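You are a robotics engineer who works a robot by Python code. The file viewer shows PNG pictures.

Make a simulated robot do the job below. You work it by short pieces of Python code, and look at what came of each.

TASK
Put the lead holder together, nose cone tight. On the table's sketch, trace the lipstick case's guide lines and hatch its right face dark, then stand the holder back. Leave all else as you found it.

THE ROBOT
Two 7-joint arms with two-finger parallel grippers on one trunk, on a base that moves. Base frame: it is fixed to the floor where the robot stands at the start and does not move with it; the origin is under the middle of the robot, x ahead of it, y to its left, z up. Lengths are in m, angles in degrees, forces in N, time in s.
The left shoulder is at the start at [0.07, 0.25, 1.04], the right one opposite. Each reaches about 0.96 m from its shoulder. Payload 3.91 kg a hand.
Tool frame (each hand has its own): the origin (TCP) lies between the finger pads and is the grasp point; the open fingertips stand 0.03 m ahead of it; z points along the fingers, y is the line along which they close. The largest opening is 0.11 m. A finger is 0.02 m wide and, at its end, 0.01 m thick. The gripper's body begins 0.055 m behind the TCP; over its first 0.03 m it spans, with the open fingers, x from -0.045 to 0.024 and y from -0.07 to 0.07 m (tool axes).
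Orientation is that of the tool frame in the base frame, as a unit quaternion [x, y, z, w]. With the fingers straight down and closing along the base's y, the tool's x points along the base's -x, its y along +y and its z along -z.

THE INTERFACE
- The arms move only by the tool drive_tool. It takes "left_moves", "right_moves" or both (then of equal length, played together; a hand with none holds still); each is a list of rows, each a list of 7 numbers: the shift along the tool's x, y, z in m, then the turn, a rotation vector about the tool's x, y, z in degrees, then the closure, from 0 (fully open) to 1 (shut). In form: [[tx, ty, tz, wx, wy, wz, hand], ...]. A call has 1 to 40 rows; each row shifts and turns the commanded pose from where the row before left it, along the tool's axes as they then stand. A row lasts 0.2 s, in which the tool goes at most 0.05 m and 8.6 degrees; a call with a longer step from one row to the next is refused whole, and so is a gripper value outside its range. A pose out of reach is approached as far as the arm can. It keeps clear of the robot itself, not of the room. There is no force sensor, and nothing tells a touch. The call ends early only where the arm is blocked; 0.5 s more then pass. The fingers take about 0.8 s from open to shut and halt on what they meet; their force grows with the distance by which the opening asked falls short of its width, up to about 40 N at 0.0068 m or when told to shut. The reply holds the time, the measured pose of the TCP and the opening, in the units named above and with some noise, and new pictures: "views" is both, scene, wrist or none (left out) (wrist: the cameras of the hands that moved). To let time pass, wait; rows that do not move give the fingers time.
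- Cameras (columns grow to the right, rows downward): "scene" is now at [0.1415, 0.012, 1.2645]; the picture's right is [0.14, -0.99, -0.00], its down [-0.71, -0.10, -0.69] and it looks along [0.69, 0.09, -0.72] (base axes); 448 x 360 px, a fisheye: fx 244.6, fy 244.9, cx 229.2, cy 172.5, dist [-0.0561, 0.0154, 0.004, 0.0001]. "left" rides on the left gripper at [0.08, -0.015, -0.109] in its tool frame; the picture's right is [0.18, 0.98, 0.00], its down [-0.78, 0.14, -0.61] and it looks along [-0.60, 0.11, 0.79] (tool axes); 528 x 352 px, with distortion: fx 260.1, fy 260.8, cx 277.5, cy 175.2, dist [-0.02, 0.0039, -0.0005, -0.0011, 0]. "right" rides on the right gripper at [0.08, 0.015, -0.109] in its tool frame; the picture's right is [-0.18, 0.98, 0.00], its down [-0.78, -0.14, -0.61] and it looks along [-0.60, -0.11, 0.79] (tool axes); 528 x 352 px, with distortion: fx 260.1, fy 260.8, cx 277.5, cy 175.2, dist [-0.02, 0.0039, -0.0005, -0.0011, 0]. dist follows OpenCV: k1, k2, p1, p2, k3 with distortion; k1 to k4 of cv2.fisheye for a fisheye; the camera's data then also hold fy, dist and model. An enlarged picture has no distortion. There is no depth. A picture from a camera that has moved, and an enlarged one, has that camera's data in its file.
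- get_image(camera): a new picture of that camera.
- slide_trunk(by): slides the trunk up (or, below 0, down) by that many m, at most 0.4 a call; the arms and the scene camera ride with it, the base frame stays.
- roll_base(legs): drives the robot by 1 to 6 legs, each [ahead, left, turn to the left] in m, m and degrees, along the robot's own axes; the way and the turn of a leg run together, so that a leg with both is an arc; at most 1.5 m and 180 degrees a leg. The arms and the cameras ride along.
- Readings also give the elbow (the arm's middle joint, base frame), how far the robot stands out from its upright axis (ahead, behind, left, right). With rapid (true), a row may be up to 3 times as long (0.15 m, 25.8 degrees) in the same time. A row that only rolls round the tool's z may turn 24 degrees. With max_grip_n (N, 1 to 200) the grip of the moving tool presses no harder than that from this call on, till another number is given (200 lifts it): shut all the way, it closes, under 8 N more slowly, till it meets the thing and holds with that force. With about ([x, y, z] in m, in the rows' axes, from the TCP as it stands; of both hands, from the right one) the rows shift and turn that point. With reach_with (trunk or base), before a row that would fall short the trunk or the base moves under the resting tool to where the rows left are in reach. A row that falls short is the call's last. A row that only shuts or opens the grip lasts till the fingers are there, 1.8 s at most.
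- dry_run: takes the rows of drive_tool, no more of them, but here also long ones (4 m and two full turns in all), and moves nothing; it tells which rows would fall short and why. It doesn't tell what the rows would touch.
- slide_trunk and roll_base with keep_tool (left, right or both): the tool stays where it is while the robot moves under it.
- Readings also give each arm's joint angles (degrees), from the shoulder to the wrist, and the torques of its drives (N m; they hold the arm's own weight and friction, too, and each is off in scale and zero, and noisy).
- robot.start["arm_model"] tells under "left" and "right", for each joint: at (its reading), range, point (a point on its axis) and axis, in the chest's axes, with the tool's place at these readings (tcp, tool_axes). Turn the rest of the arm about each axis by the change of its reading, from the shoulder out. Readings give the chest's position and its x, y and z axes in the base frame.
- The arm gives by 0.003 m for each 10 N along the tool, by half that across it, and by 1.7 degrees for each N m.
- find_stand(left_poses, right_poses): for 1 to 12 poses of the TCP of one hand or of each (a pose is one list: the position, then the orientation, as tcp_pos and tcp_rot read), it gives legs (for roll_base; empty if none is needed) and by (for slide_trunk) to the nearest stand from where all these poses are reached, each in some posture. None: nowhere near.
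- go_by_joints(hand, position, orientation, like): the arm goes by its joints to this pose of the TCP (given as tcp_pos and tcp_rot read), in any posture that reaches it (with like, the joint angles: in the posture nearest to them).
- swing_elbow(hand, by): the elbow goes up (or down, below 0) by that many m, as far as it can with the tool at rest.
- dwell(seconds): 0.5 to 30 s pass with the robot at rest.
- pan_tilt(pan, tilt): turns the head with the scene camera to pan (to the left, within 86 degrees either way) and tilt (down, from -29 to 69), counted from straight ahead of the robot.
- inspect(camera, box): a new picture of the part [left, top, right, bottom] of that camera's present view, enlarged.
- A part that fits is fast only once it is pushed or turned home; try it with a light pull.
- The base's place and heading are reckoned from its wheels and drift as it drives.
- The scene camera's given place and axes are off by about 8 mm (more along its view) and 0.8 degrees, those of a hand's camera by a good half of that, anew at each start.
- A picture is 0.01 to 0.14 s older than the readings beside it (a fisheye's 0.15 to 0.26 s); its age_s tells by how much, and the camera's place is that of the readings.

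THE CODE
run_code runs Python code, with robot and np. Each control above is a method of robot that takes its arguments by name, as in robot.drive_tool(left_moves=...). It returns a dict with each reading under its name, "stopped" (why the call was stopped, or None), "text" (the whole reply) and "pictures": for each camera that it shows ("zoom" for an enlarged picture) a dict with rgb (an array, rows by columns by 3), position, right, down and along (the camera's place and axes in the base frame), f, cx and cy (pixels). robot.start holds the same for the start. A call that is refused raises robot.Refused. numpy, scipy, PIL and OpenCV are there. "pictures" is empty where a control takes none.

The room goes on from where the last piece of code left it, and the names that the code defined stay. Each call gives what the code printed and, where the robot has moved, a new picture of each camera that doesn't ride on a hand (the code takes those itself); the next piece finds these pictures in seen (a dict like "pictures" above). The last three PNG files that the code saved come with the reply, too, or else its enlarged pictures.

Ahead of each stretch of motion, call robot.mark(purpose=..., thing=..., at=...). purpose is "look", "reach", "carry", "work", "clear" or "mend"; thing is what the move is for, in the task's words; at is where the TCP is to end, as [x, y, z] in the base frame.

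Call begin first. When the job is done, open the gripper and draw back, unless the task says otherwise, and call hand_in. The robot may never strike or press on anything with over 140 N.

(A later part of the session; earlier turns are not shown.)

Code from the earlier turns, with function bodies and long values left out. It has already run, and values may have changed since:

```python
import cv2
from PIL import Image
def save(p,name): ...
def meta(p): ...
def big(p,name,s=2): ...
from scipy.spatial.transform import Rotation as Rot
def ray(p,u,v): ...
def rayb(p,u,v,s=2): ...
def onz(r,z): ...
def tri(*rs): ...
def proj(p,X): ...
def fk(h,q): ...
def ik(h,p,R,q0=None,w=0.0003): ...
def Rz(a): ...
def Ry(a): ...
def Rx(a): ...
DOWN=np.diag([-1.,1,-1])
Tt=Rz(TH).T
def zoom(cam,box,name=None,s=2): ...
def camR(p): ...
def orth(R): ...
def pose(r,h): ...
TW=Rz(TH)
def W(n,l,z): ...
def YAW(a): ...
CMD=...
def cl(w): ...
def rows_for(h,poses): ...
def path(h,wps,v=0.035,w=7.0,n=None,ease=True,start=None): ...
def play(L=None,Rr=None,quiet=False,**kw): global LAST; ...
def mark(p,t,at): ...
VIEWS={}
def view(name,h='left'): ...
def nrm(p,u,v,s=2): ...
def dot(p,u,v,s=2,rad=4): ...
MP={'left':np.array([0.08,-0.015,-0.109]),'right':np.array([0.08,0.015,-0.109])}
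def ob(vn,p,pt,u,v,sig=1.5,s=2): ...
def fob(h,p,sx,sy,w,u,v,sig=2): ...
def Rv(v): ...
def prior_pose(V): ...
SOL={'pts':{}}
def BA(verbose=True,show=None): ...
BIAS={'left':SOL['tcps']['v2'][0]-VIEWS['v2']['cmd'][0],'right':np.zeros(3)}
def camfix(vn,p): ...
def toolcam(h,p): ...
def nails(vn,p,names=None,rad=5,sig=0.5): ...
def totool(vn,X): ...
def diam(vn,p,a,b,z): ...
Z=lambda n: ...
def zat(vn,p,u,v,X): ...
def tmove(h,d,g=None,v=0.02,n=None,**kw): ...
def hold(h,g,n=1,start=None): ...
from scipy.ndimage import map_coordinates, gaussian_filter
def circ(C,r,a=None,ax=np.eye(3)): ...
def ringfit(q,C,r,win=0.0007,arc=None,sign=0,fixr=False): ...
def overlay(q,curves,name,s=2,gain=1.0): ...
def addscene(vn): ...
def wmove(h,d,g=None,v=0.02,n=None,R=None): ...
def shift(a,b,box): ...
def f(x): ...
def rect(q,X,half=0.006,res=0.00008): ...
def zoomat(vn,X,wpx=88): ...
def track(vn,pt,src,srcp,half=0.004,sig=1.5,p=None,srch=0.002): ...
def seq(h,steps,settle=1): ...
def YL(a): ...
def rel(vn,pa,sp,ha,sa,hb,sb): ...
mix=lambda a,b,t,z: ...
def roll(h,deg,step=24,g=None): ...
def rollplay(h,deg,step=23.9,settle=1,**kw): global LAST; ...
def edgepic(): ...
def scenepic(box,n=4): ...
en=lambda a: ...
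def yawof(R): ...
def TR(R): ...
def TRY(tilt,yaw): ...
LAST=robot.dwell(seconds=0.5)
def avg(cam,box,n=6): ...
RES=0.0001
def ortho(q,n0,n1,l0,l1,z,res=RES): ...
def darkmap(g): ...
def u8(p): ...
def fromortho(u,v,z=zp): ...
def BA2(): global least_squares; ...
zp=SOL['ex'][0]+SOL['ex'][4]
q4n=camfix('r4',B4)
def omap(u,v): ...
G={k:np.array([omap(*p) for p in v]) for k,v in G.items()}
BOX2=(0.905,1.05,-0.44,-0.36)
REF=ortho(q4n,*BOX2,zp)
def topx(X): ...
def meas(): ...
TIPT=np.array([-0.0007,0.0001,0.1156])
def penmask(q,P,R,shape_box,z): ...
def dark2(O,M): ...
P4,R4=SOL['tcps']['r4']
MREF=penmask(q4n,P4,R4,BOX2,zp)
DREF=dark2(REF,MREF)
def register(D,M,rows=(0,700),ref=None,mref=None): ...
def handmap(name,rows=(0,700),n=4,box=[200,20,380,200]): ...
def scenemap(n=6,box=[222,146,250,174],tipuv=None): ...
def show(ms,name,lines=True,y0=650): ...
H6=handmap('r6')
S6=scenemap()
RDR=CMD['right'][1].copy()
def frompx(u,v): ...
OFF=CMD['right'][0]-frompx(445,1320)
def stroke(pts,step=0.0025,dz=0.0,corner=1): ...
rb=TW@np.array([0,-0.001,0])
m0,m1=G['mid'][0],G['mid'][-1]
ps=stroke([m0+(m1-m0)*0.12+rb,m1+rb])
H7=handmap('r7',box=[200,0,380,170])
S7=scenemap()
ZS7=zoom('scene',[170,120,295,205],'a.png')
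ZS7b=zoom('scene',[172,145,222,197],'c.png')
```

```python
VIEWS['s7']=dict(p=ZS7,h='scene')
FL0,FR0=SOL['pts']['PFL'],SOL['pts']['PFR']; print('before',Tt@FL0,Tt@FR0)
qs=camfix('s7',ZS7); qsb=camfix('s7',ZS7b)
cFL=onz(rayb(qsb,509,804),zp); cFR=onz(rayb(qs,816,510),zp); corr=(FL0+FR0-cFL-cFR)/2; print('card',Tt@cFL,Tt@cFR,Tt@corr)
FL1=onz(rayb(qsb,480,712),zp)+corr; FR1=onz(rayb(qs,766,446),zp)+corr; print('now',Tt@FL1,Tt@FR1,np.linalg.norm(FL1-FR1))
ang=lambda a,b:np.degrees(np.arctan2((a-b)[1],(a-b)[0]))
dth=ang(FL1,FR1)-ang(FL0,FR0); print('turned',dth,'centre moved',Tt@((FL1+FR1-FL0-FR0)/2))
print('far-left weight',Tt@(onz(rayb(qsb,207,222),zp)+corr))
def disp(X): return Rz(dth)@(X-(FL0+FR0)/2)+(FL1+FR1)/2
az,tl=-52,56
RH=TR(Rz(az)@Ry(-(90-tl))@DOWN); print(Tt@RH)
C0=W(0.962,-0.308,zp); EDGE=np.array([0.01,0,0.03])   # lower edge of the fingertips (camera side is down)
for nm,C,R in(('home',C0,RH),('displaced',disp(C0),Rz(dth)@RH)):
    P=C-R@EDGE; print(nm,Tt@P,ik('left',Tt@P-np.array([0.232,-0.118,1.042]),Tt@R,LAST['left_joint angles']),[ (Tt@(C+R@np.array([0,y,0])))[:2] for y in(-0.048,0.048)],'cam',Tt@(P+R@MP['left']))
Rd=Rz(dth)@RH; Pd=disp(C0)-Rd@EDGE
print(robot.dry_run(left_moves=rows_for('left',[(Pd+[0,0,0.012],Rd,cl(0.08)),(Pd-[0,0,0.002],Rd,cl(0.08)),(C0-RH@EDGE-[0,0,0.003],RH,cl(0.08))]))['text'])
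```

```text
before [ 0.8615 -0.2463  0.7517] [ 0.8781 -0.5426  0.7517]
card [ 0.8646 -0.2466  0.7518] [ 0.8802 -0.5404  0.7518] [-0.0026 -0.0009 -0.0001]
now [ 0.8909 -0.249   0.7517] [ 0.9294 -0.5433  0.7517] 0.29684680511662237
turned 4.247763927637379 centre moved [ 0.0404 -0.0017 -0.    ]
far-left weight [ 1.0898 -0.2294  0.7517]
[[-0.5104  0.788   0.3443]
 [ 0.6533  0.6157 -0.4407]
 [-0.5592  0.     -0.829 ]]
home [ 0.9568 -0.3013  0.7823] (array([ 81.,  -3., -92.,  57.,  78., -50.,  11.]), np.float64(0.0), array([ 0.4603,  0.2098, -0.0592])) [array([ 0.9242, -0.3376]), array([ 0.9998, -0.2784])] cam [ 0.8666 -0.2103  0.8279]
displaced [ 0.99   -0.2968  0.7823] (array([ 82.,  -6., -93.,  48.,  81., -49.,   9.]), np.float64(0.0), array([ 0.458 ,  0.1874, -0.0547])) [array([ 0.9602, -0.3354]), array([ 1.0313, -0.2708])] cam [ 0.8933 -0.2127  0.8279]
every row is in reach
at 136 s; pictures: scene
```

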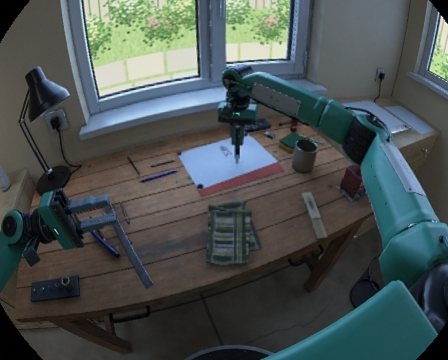

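```python
mark('mend','the sketch sheet that slid',Pd)
BIAS['left']=TW@np.array([-0.0007,0,0.0003])
Lp=path('left',[(W(0.90,-0.20,0.875),Rv(Rot.from_matrix(Rd@CMD['left'][1].T).as_rotvec()*0.8)@CMD['left'][1],cl(0.075)),(Pd+[0,0,0.012]-BIAS['left'],Rd,cl(0.08))],v=0.032,w=6.5); Lp+=[Lp[-1]]*2
Rp=wmove('right',[0,0,0.012],n=3); Rp+=[Rp[-1]]*(len(Lp)-3)
print(len(Lp),robot.dry_run(left_moves=rows_for('left',Lp),right_moves=rows_for('right',Rp))['text'])
play(Lp,Rp); print(LAST['chest position'],Tt@np.array(LAST['left_elbow']))
p36=view('v36'); big(p36,'a.png'); ZS8=zoom('scene',[160,120,295,215],'b.png')
```

```text
23 every row is in reach
left t 141.8 T [ 0.994  -0.2942  0.795 ] err mm [3.3 2.6 1. ] deg [0.12 0.2  0.45] w 0.0804 q [81.0, -5.6, -87.4, 49.6, 75.4, -53.2, 9.6] tq [19.4, -1.07, 7.59, 1.8, -0.33, 0.34, -0.02]
right t 141.8 T [ 0.9631 -0.4021  0.8781] err mm [-2.  -1.4 -0.2] deg [ 0.01  0.11 -0.11] w 0.0146 q [86.2, 35.2, -78.0, 68.2, -96.8, 97.7, -117.3] tq [29.56, -0.38, 7.95, 1.34, -0.01, -0.12, -0.03]
[0.1777, -0.1938, 1.0418] [0.6878 0.0737 0.9812]
at 142 s; pictures: scene, a.png, b.png
```

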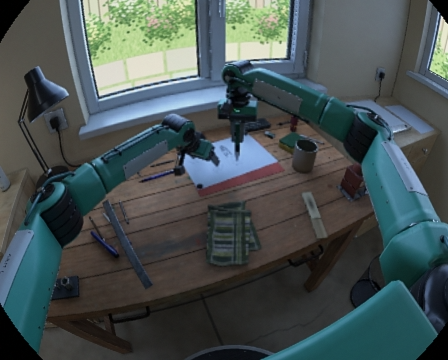

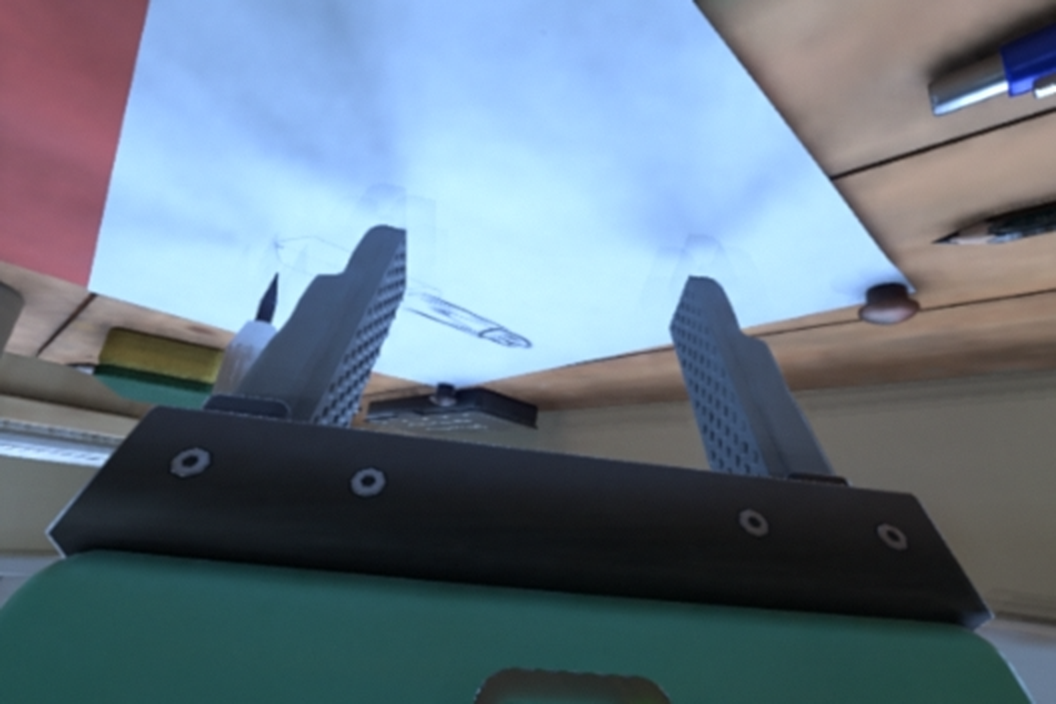

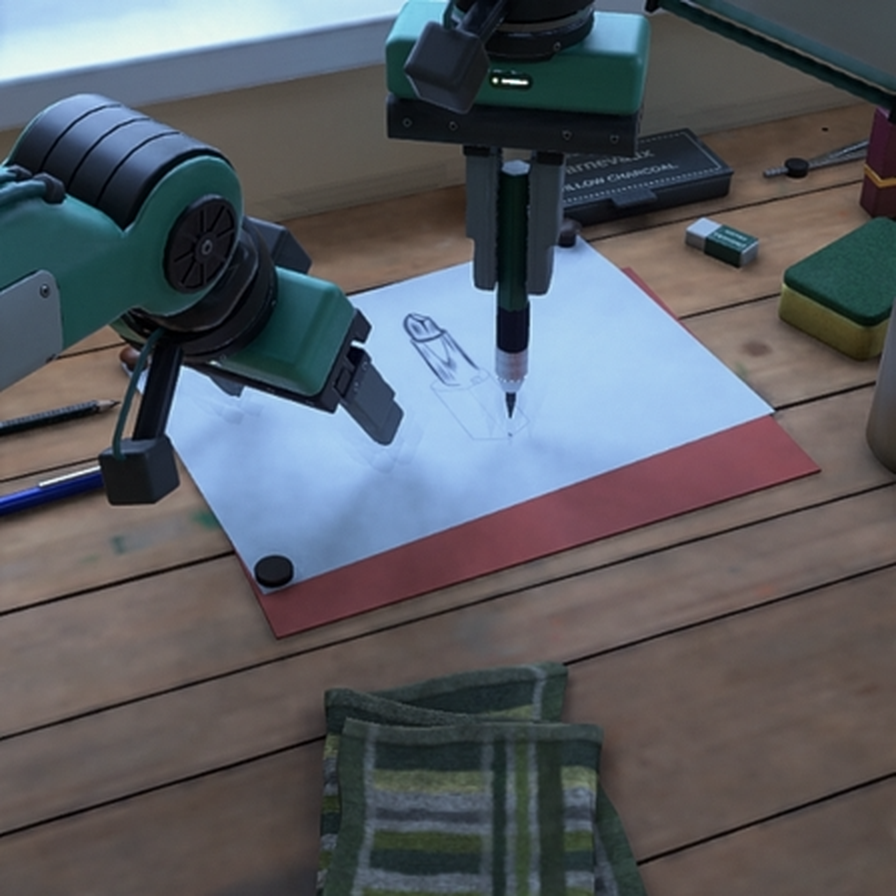

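```python
tot=0
for i,dz in enumerate([0.0115,0.0012,0.0012,0.001,0.001]):
    tot+=dz; r=play(seq('left',[([0,0,-dz],4 if i==0 else 1,None)],1))
    if i==0: base=np.array(r['left_joint torques'])
    if 19.4-r['left_joint torques'][0]>2.8: break
print(tot); p37=view('v37'); A37=zoom('left',[140,70,400,190],'a.png')
```

```text
left t 143.4 T [ 0.9927 -0.2947  0.7832] err mm [2.  2.1 0.7] deg [0.23 0.18 0.48] w 0.0792 q [81.0, -5.7, -88.9, 49.3, 76.3, -52.1, 9.7] tq [18.11, -0.77, 7.01, 0.25, -0.2, 0.07, -0.1]
left t 143.9 T [ 0.9929 -0.2946  0.7831] err mm [2.2 2.2 1.8] deg [0.1  0.1  0.47] w 0.0794 q [80.9, -5.8, -88.9, 49.1, 76.3, -52.0, 9.5] tq [17.41, -0.75, 6.4, -0.31, -0.27, -0.01, -0.09]
left t 144.7 T [ 0.9929 -0.2944  0.783 ] err mm [2.2 2.4 2.9] deg [-0.01 -0.03  0.31] w 0.0794 q [80.8, -5.6, -88.8, 49.4, 76.1, -51.8, 9.6] tq [15.96, 0.06, 5.21, 0.25, -0.23, -0.36, -0.05]
0.0139
at 145 s; pictures: scene, a.png
```

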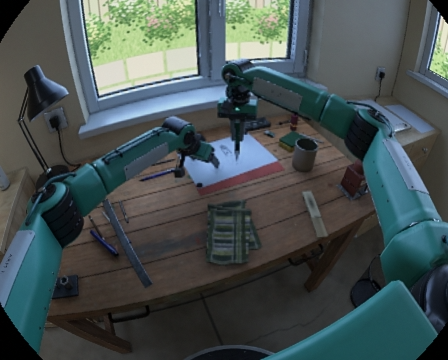

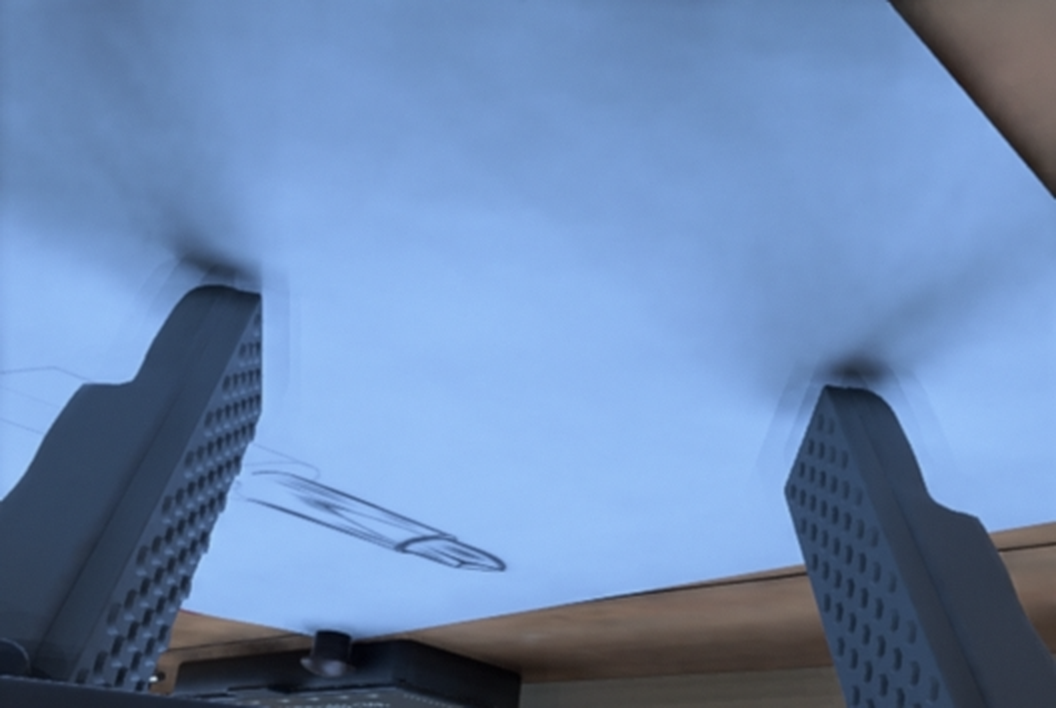

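```python
Pa,Ra,g=CMD['left']; Pa=Pa.copy()
Pb=Rz(-dth)@(Pa-(FL1+FR1)/2)+(FL0+FR0)/2; Pb[2]=Pa[2]; Rb=Rz(-dth)@Ra
mark('mend','the sketch sheet, back to its place',Pb)
play(path('left',[((Pa+Pb)/2,Rz(-dth/2)@Ra,None)],n=6)+[((Pa+Pb)/2,Rz(-dth/2)@Ra,g)])
ZS9=zoom('scene',[160,120,295,215],'a.png')
```

```text
left t 146.1 T [ 0.9778 -0.2971  0.7836] err mm [3.7 2.  3.5] deg [ 0.05 -0.09  0.73] w 0.0794 q [80.7, -4.0, -89.0, 53.9, 75.2, -52.1, 10.8] tq [16.35, -2.13, 5.47, 1.68, 0.41, -0.27, -0.09]
at 146 s; pictures: scene, a.png
```

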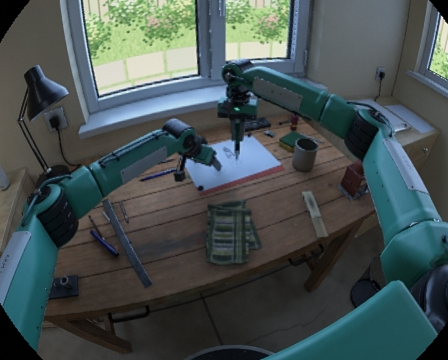

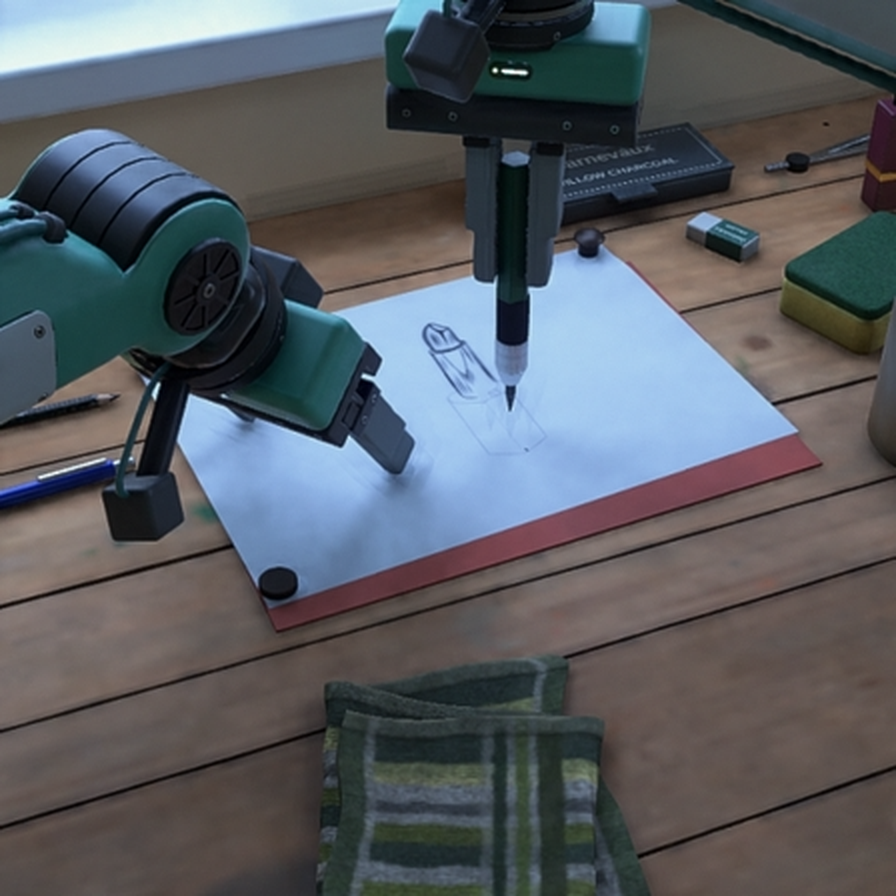

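```python
VIEWS['tmp']=dict(p=ZS9,h='scene'); qs=camfix('tmp',ZS9)
a0,b0=onz(rayb(qs,277,629),zp),onz(rayb(qs,821,463),zp); a1,b1=onz(rayb(qs,268,607),zp),onz(rayb(qs,798,432),zp)
dt2=ang(a1,b1)-ang(a0,b0); print(dt2,Tt@(a1-a0),Tt@(b1-b0))
Pa,Ra,g=CMD['left']; Pa=Pa.copy(); Pb=Rz(-dt2)@(Pa-(a1+b1)/2)+(a0+b0)/2; Pb[2]=Pa[2]; Rb=Rz(-dt2)@Ra; print(Tt@(Pb-Pa))
ps=path('left',[(Pb,Rb,None)],n=6); back=TW@np.array([0.0006,0,0])
play(ps+[(Pb,Rb,g),(Pb+back+[0,0,-0.0008],Rb,g),(Pb+back+[0,0,-0.0015],Rb,g),(Pb+back+[0,0,-0.0015],Rb,g)])
ZS10=zoom('scene',[160,120,295,215],'a.png')
```

```text
2.1666571516751247 [0.0151 0.0002 0.    ] [ 0.0264 -0.0017  0.    ]
[-0.0172 -0.0023  0.    ]
left t 150.9 T [ 0.9604 -0.2988  0.7837] err mm [2.9 2.7 5.1] deg [-0.21 -0.44  0.63] w 0.0794 q [80.3, -2.3, -89.0, 58.4, 74.2, -52.0, 11.7] tq [14.14, -1.17, 4.89, 0.89, 0.22, -0.46, -0.12]
at 151 s; pictures: scene, a.png
```

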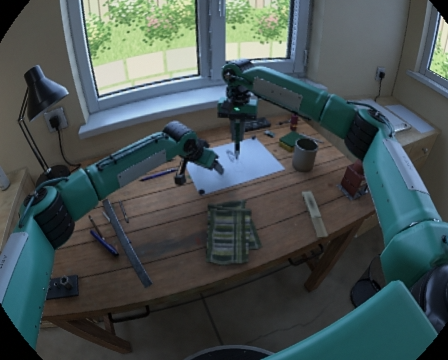

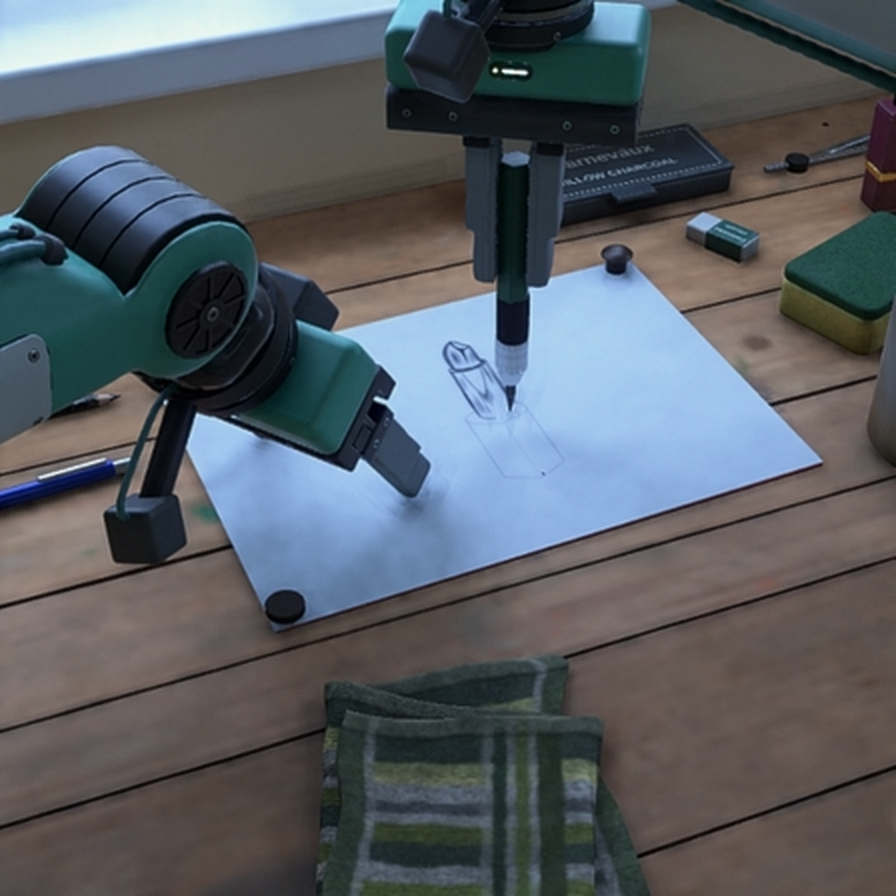

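```python
from scipy.optimize import minimize
CEN=np.array([410.,1000.])
def warpM(x): 
    c,s=np.cos(np.radians(x[2])),np.sin(np.radians(x[2])); A=np.array([[c,-s],[s,c]]); return np.c_[A,CEN+x[:2]-A@CEN]   # ref px -> current px
def reg3(D,M,ref,mref,x0=None,clip=0.09):
    f=lambda a:gaussian_filter(np.clip(a,-0.01,clip),2.5).astype(np.float32)
    er=lambda m:cv2.erode(m.astype(np.uint8),np.ones((15,15),np.uint8)).astype(np.float32)
    a,b,ma,mb=f(ref)[::2,::2],f(D)[::2,::2],er(mref)[::2,::2],er(M)[::2,::2]
    def cost(x):
        T=warpM(x).copy(); T[:,2]/=2; w=lambda im:cv2.warpAffine(im,T,im.shape[::-1],flags=cv2.INTER_LINEAR|cv2.WARP_INVERSE_MAP)
        bb=w(b); m=w(mb)*ma; return -(a*bb*m).sum()/np.sqrt((a*a*m).sum()*(bb*bb*m).sum()+1e-12)
    if x0 is None: s,_=register(np.clip(D,0,clip),M,(0,1450),np.clip(ref,0,clip),mref); x0=np.r_[s,0.]
    r=minimize(cost,x0,method='Nelder-Mead',options=dict(xatol=0.05,fatol=1e-5,initial_simplex=np.vstack([x0,x0+[3,0,0],x0+[0,3,0],x0+[0,0,0.3]]))); return r.x,round(-r.fun,3)
def finish(O,M,q,tipw=None,ref=None,mref=None):
    D=dark2(O,M); x,sc=reg3(D,M,DREF if ref is None else ref,MREF2 if mref is None else mref); T=warpM(x)
    wa=lambda im:cv2.warpAffine(im.astype(np.float32),T,im.shape[1::-1],flags=cv2.INTER_LINEAR|cv2.WARP_INVERSE_MAP)
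    m=dict(O=wa(O),M=wa(M)>0.99,D=wa(D),x=x.round(2),score=sc,q=q,T=T)
    if tipw is not None: m['tip']=np.linalg.solve(T[:,:2],topx(tipw)[0]-T[:,2])
    return m
MREF2=MREF.copy()
def leftmask(q):
    P,R=pose(LAST,'left'); m=np.zeros(q['rgb'].shape[:2],np.uint8)
    for pt in [np.array([[x,sy*y,zz] for x in(-0.016,0.016) for y in(0.034,0.062) for zz in(0.036,-0.06)]) for sy in(1,-1)]+[np.array([[x,y,zz] for x in(-0.05,0.03) for y in(-0.078,0.078) for zz in(-0.05,-0.13)])]:
        cv2.fillConvexPoly(m,cv2.convexHull(proj(q,P+pt@R.T).astype(np.int32)),255)
    qq=dict(q); qq['rgb']=np.dstack([255-m]*3); return ortho(qq,*BOX2,zp)[...,0]>250
def handmap(name,n=4,box=[200,0,380,170],h=0.0):
    view(name,'right'); p=avg('right',box,n); q=camfix(name,p); P,R=prior_pose(VIEWS[name])
    v=P+R@TIPT-q['position']; tw=onz((q['position'],v/np.linalg.norm(v)),zp+h)
    return finish(ortho(q,*BOX2,zp),penmask(q,P,R,BOX2,zp)&leftmask(q),q,tw)
def scenemap(n=6,box=[222,146,250,174]):
    p=avg('scene',box,n); VIEWS['tmp']=dict(p=p,h='scene'); q=camfix('tmp',p); P,R=pose(LAST,'right')
    return finish(ortho(q,*BOX2,zp),penmask(q,P+TW@np.array([0.001,0.001,0]),R,BOX2,zp)&leftmask(q),q)
H8=handmap('r8',h=0.0105); S8=scenemap(); print(H8['x'],H8['score'],H8['tip'],S8['x'],S8['score'],topx(G['mid'][-1])); show([H8,S8],'a.png',y0=300)
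```

```text
[ -0.08 -21.07  -0.2 ] 0.916 [423.836  886.3981] [-13.43 -38.45  -0.2 ] 0.922 [[403.7893 846.8195]]
at 151 s; pictures: a.png
```

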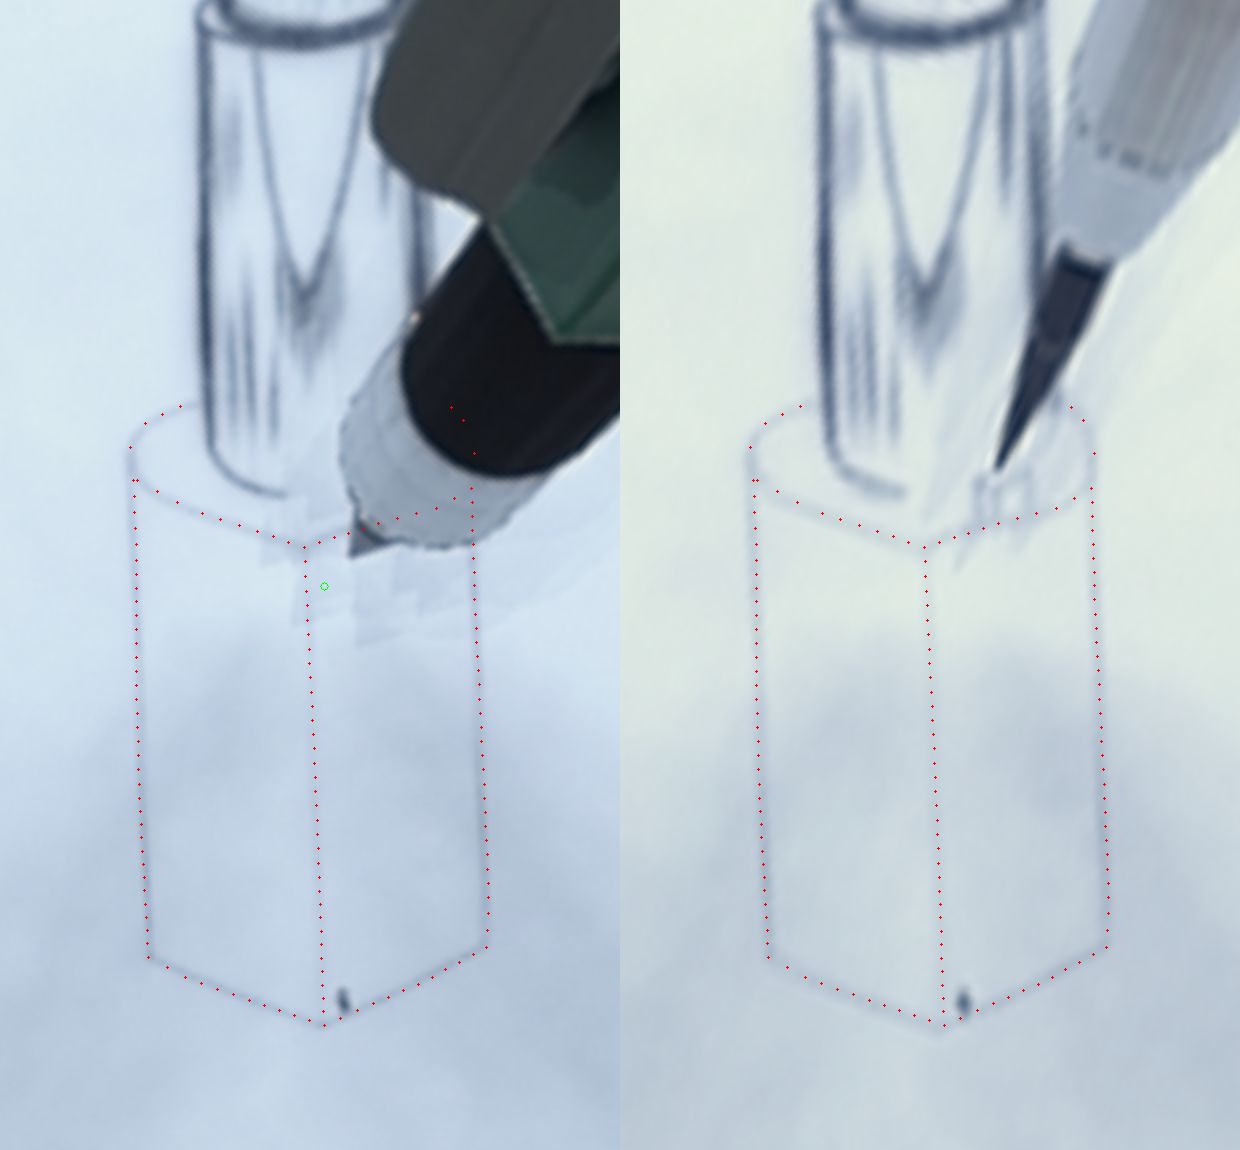

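```python
Tm=warpM(np.array([0,0,-0.2]))
def pw(px): u=Tm[:,:2]@np.asarray(px,float)+Tm[:,2]; return frompx(*u)
GP={k:topx(v) for k,v in G.items()}
tgt=GP['mid'][-1]+[4,0]
d=pw(tgt)-pw([423,885])
mark('reach','guide line of the lipstick case',CMD['right'][0]+d+[0,0,-0.011])
play(None,seq('right',[(d+[0,0,-0.0085],4,None)],2))
H9=handmap('r9',h=0.0012); S9=scenemap(); print(H9['x'],H9['score'],H9['tip'],S9['x'],tgt); show([H9,S9],'a.png')
```

```text
right t 152.2 T [ 0.967  -0.4005  0.8695] err mm [-1.9 -1.3 -0.3] deg [ 0.01  0.11 -0.11] w 0.0146 q [87.2, 34.6, -80.5, 66.8, -95.5, 96.2, -117.8] tq [29.87, 0.36, 8.05, 1.46, 0.0, -0.18, 0.01]
[  5.93 -18.87  -0.23] 0.811 [406.1012 841.0878] [ -8.08 -37.47  -0.19] [407.7893 846.8195]
at 152 s; pictures: scene, a.png
```

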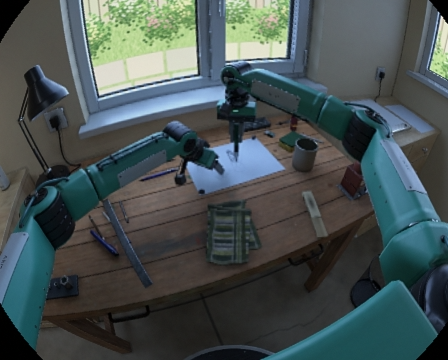

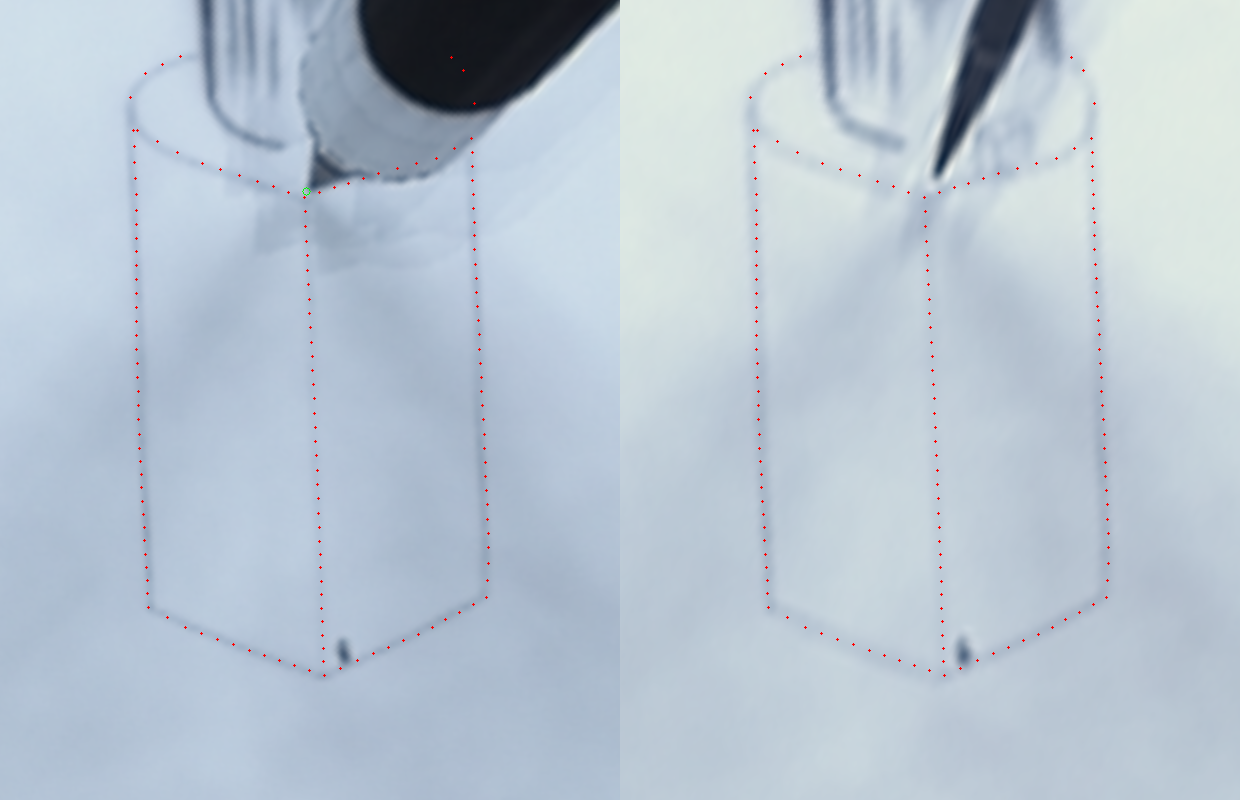

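```python
OFF=CMD['right'][0]-pw([407,842])+[0,0,-0.0013]   # commanded TCP at first touch = point + OFF
def cp(px,press,lead=None): 
    p=pw(px)+OFF+[0,0,-press]
    return p if lead is None else p+lead
def udir(a,b): d=pw(b)-pw(a); return d/np.linalg.norm(d)
def seg(p0,p1,step): 
    n=max(1,int(np.ceil(np.linalg.norm(p1-p0)/step))); return [(p0+(p1-p0)*(i+1)/n,RDR,1.0) for i in range(n)]
PR=0.001
mark('work','trace the guide lines of the case',cp(GP['mid'][0],PR))
a=GP['mid'][-1]+[2,0]; b=GP['mid'][-1]+(GP['mid'][0]-GP['mid'][-1])*0.36+[2,0]
ps=seg(CMD['right'][0],cp(a,PR),0.0012)+[(cp(a,PR),RDR,1.0)]+seg(cp(a,PR),cp(b,PR),0.0025)
r=play(None,ps+[ps[-1]]*2); print(r['left_joint torques'])
H10=handmap('r10'); S10=scenemap(); print(H10['x'],H10['score'],H10['tip'],S10['x'],b); show([H10,S10],'a.png')
```

```text
right t 154.7 T [ 0.9507 -0.3997  0.8674] err mm [-0.5  0.1 -0.1] deg [ 0.01  0.11 -0.11] w 0.0146 q [86.6, 37.0, -80.3, 71.8, -95.2, 96.3, -115.2] tq [28.61, 0.53, 7.94, 1.12, 0.06, -0.08, -0.04]
[14.67, -0.45, 4.83, 0.26, 0.0, -0.49, -0.06]
[  6.38 -24.98  -0.13] 0.826 [ 398.7146 1013.2577] [ -4.64 -33.98  -0.01] [ 412.957  1018.9279]
at 155 s; pictures: scene, a.png
```

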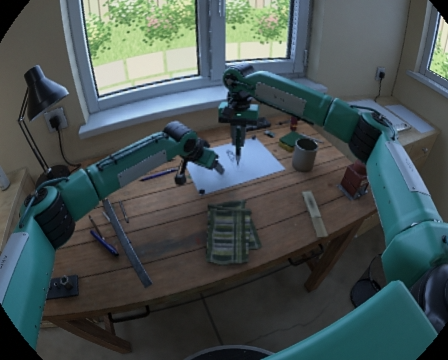

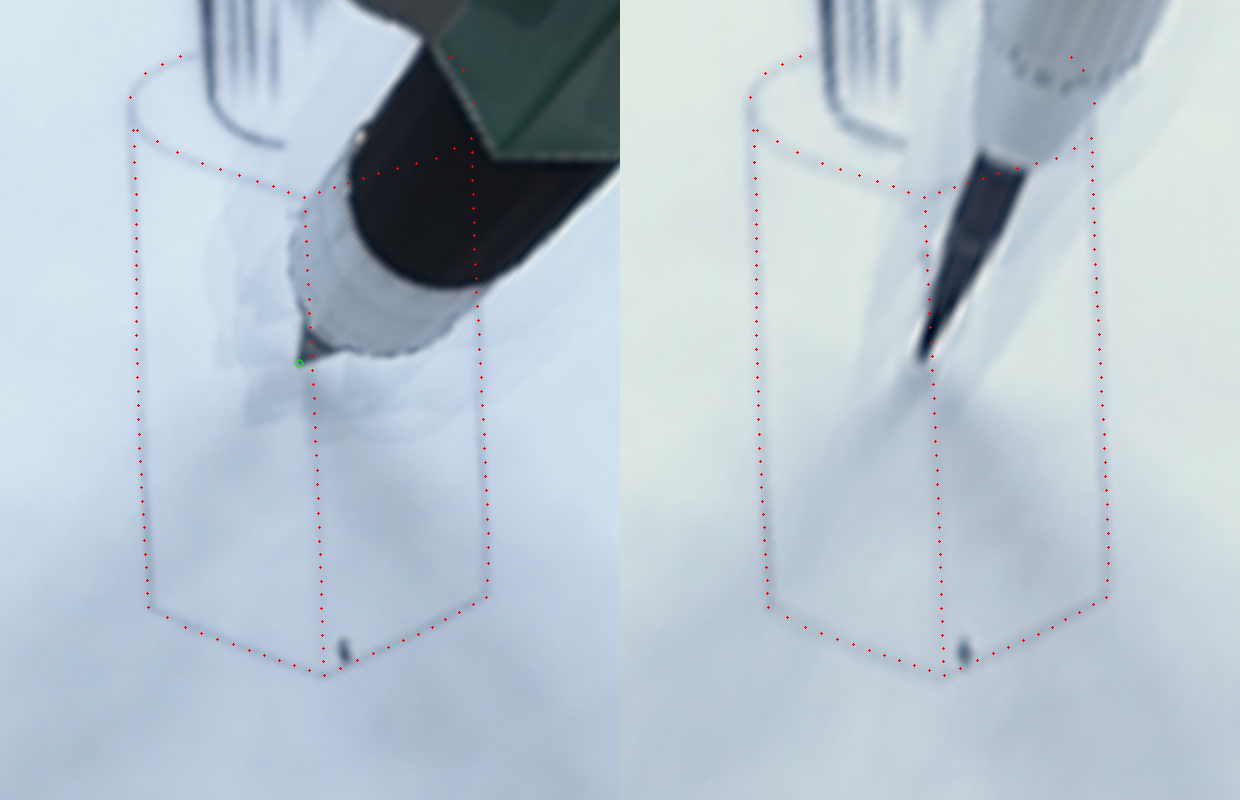

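```python
OFF=OFF+(pw(b)-pw([400,1012]))+[0,0,-0.001]
DL=[]
def chk(tag,target,scene=True):
    H=handmap(tag); S=scenemap() if scene else None
    print(tag,'reg',H['x'],H['score'],S['x'] if scene else '','tip',H['tip'].round(1),'target',np.round(target,1),'err',(H['tip']-target).round(1)); DL.append((tag,H,S)); return H,S
PR=0.0015
a=b+[1,12]; c=GP['mid'][-1]+(GP['mid'][0]-GP['mid'][-1])*0.72+[2,0]
ps=seg(CMD['right'][0],cp(a,0.0),0.001)+seg(cp(a,0),cp(a+[0,10],PR),0.001)+seg(cp(a+[0,10],PR),cp(c,PR),0.0025)
r=play(None,ps+[ps[-1]]*2); print(r['left_joint torques'])
H,S=chk('r11',c); show([H,S],'a.png',lines=False)
```

```text
right t 157.6 T [ 0.9313 -0.4022  0.8672] err mm [-2.1 -0.3  1.2] deg [-0.01 -0.11 -0.11] w 0.0146 q [86.2, 39.6, -80.0, 76.7, -94.9, 96.4, -113.0] tq [25.65, 0.25, 7.09, 0.94, 0.06, 0.06, -0.06]
[14.88, -0.51, 5.09, -0.25, -0.1, -0.44, -0.02]
r11 reg [  7.58 -12.98   0.08] 0.852 [ -3.16 -27.02  -0.02] tip [ 422.  1190.8] target [ 420.1 1191. ] err [ 1.9 -0.2]
at 158 s; pictures: scene, a.png
```

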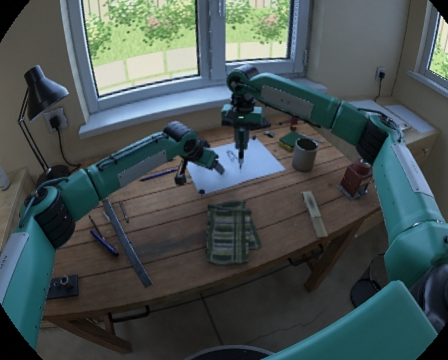

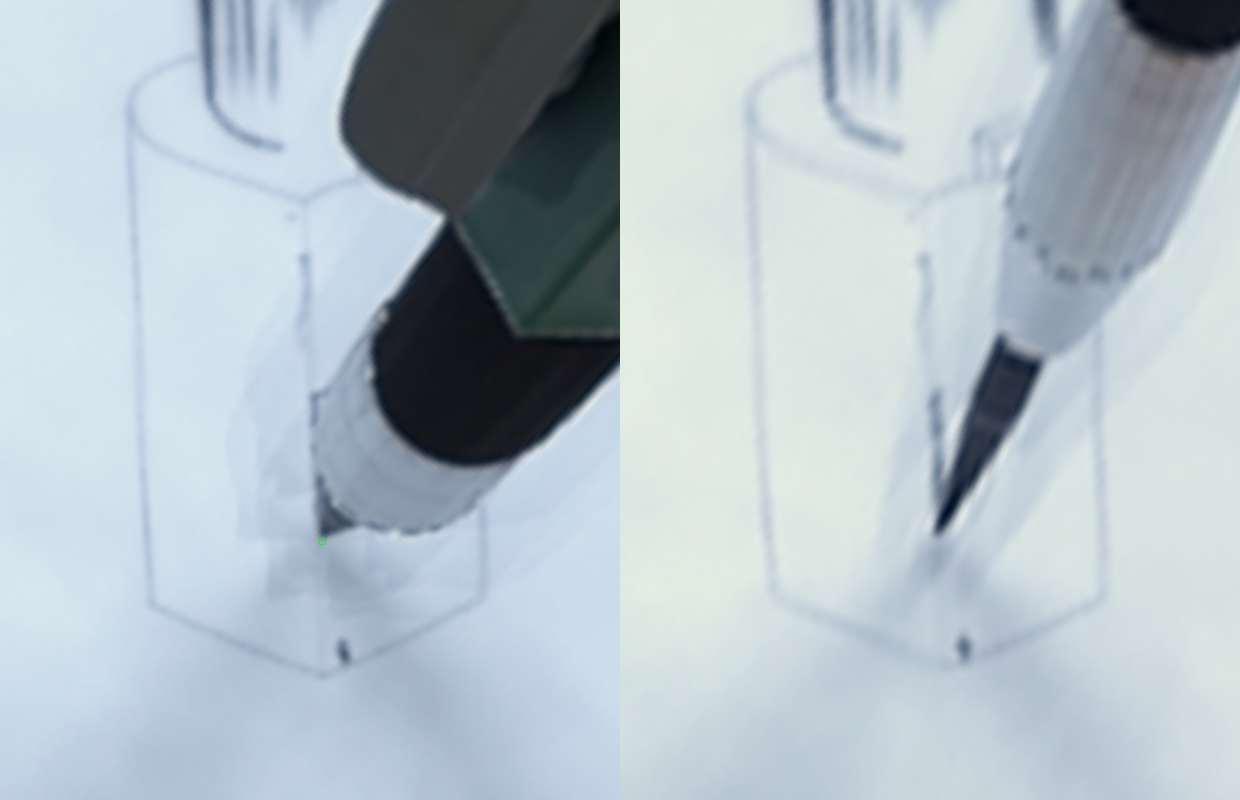

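```python
def poly(pts,press,off=(0,0),lead=0.0004,step=0.0025,pause=1):
    """rows along pts (px, first = where the point stands); off = command offset in px for this direction"""
    out=[]; cur=CUR[0]; pts=[np.array(p,float) for p in pts]
    for i in range(1,len(pts)):
        u=udir(pts[i-1],pts[i])*lead
        if i==1: t=cp(pts[0]+off,press,u); out+=seg(cur,t,0.002); cur=t
        t=cp(pts[i]+off,press,u); out+=seg(cur,t,step); cur=t
    CUR[0]=cur; return out+[out[-1]]*pause
CUR=[CMD['right'][0].copy()]; PR=0.002
bl=GP['botL'][::-1]; half=(bl[1]+bl[2])/2
ps=poly([c,GP['mid'][0]+[1,0]],PR)+poly([bl[0],bl[1],half],PR,off=(-13,-7),pause=2)
r=play(None,ps); print(r['left_joint torques'])
H,S=chk('r12',half); show([H,S],'a.png',lines=False)
```

```text
right t 161.3 T [ 0.9221 -0.3926  0.8678] err mm [-2.3 -2.6  2.3] deg [-0.47 -0.08 -0.37] w 0.0146 q [86.1, 39.6, -80.1, 78.9, -94.9, 96.9, -110.7] tq [24.06, -0.9, 7.18, 1.46, 0.37, -0.67, -0.05]
[14.88, -0.62, 5.15, 0.72, 0.19, -0.38, -0.02]
r12 reg [  36.12 -110.26   -2.28] 0.789 [   7.35 -176.08    2.17] tip [ 281.7 1379.1] target [ 317.1 1288.7] err [-35.4  90.4]
at 161 s; pictures: scene, a.png
```

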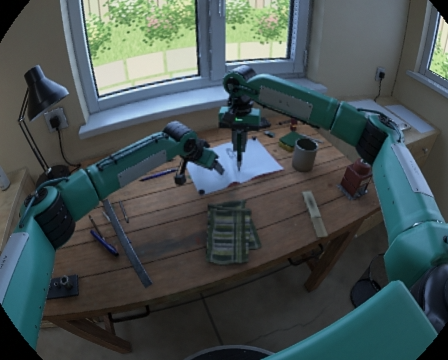

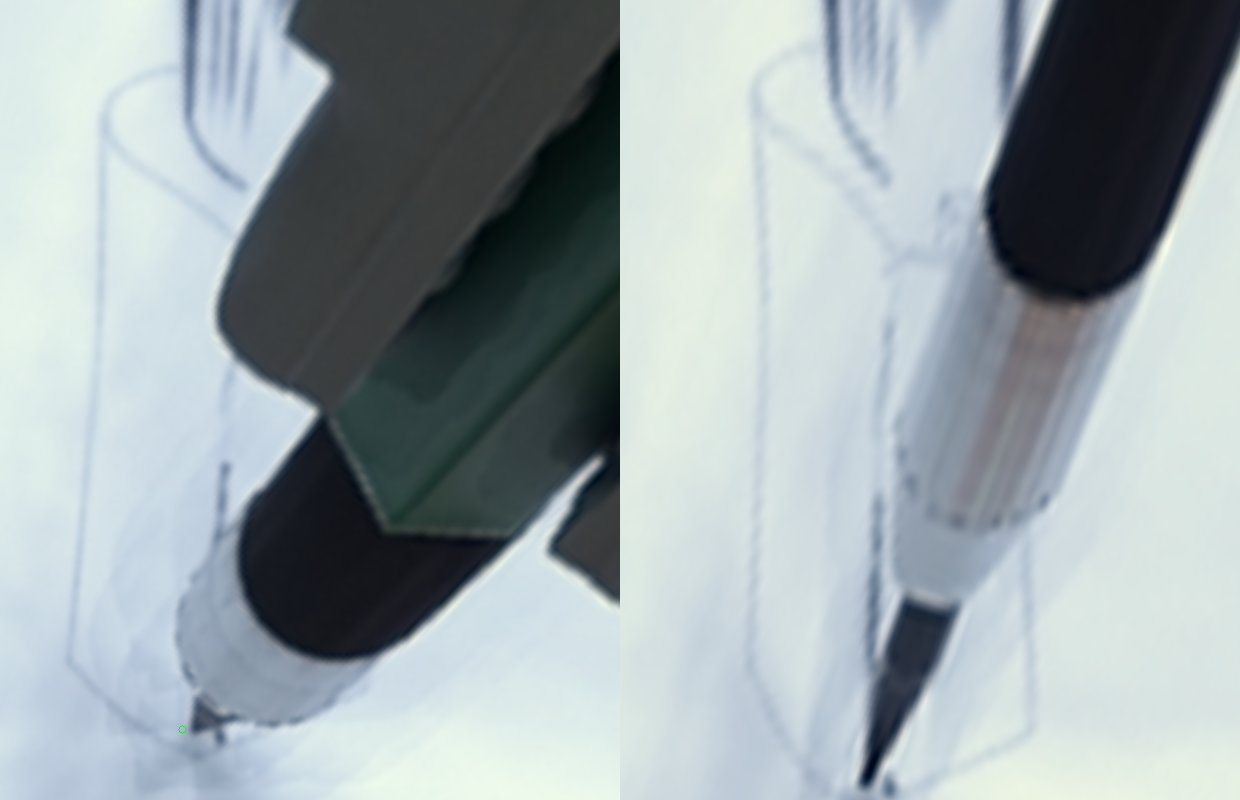

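```python
Za=zoom('scene',[180,130,290,200],'a.png'); pa=view('v38'); Aa=zoom('left',[60,60,330,200],'b.png')
mark('mend','the bowed sheet',CMD['right'][0]+[0,0,0.012])
ps=wmove('right',TW@np.array([-0.0005,-0.002,0.012]),n=4); play(None,ps+[ps[-1]]*3)
Zb=zoom('scene',[180,130,290,200],'c.png')
```

```text
right t 163.4 T [ 0.9232 -0.3917  0.8781] err mm [-0.6  0.2  0.6] deg [-0.01 -0.11 -0.27] w 0.0146 q [86.7, 39.6, -79.6, 78.7, -94.3, 97.5, -110.9] tq [27.53, -0.46, 8.54, 0.92, -0.11, -0.16, -0.04]
at 163 s; pictures: scene, a.png, b.png, c.png
```

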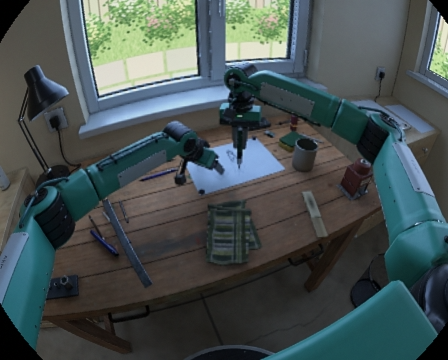

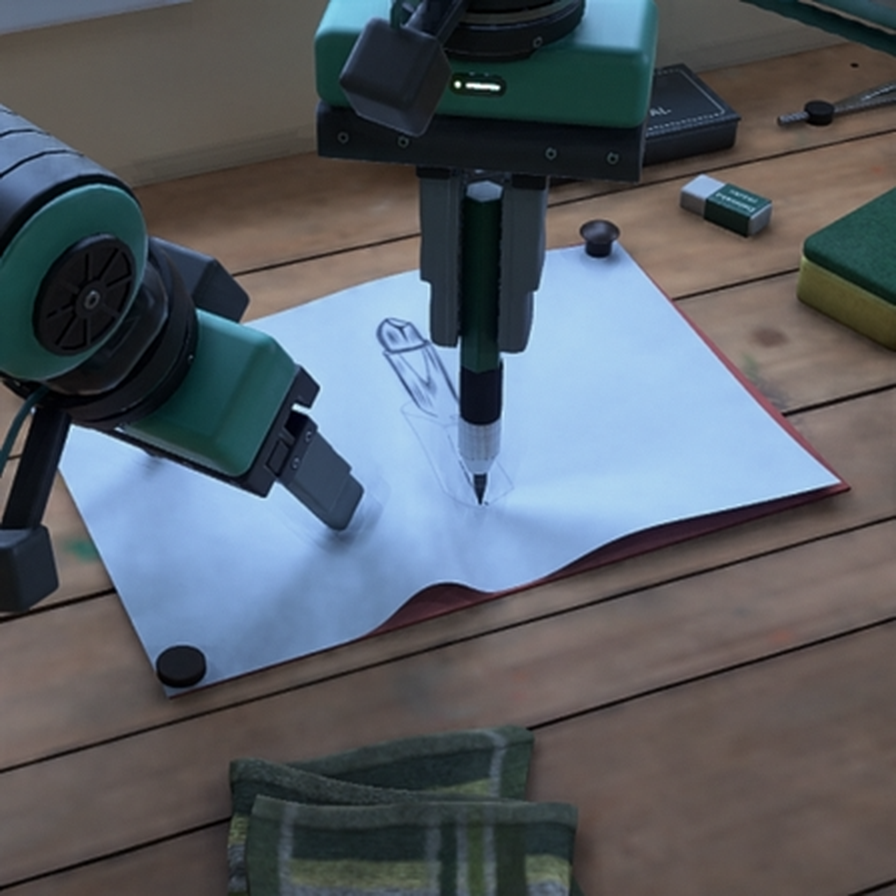

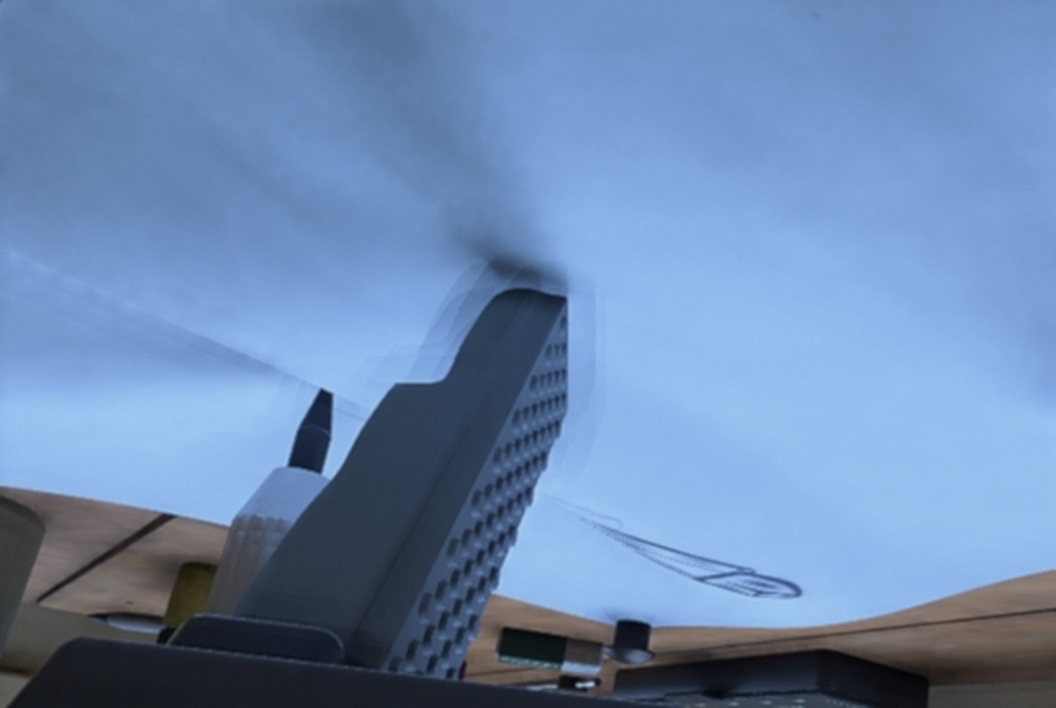

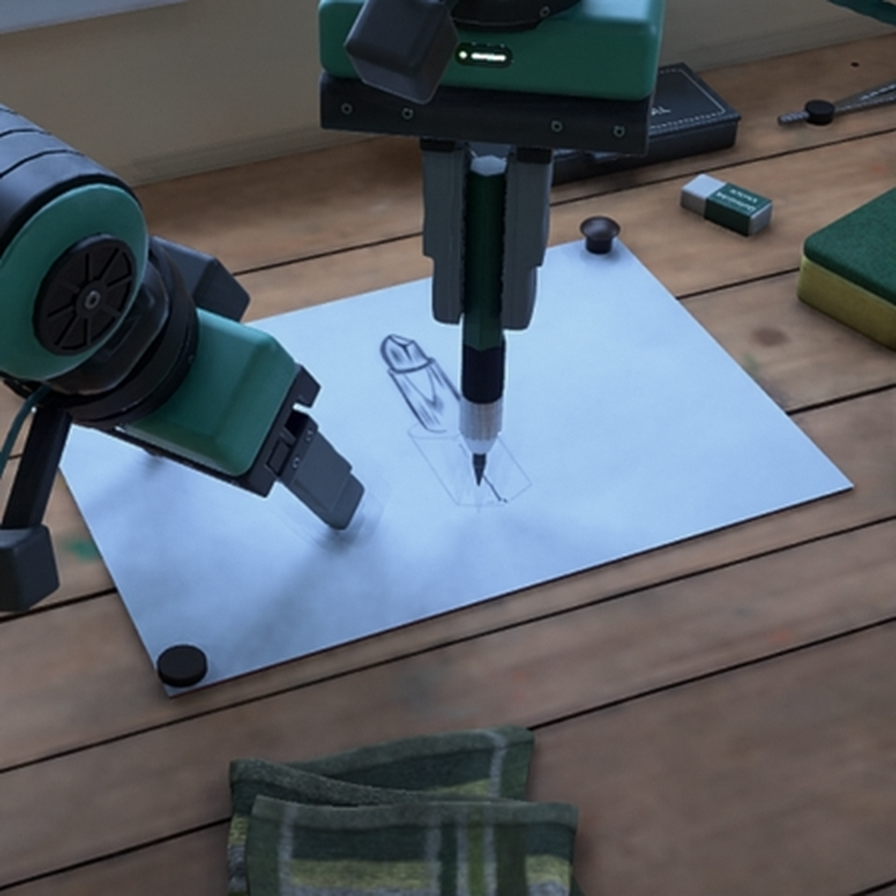

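```python
H=handmap('r13',h=0.0095); S=scenemap(); print(H['x'],H['score'],S['x'],H['tip']); show([H,S],'a.png',lines=True)
for y in range(900,1330,30):
    row=H['D'][y-3:y+4,380:470].mean(0); row2=S['D'][y-3:y+4,380:470].mean(0); g=np.interp(y,GP['mid'][::-1,1],GP['mid'][::-1,0])
    print(y,H['M'][y,420],round(380+row.argmax()-g),row.max().round(2),'| scene',round(380+row2.argmax()-g),row2.max().round(2))
```

```text
[  3.08 -23.11  -0.1 ] 0.924 [ -4.77 -31.26   0.03] [ 322.9559 1282.0886]
900 False -26 0.0 | scene -26 0.0
930 False -28 0.0 | scene -28 0.0
960 False -29 0.0 | scene -29 0.0
990 False -31 0.0 | scene -31 0.0
1020 False -32 0.0 | scene -32 0.0
1050 False -34 0.0 | scene -34 0.0
1080 False -35 0.0 | scene -35 0.0
1110 False -36 0.0 | scene -36 0.0
1140 False -37 0.0 | scene 47 0.04
1170 False -38 0.0 | scene 34 0.06
1200 False -39 0.0 | scene 8 0.4
1230 False -41 0.0 | scene 4 0.37
1260 False -42 0.0 | scene 4 0.38
1290 False -43 0.0 | scene 3 0.38
1320 False 18 0.1 | scene 19 0.12
at 163 s; pictures: a.png
```

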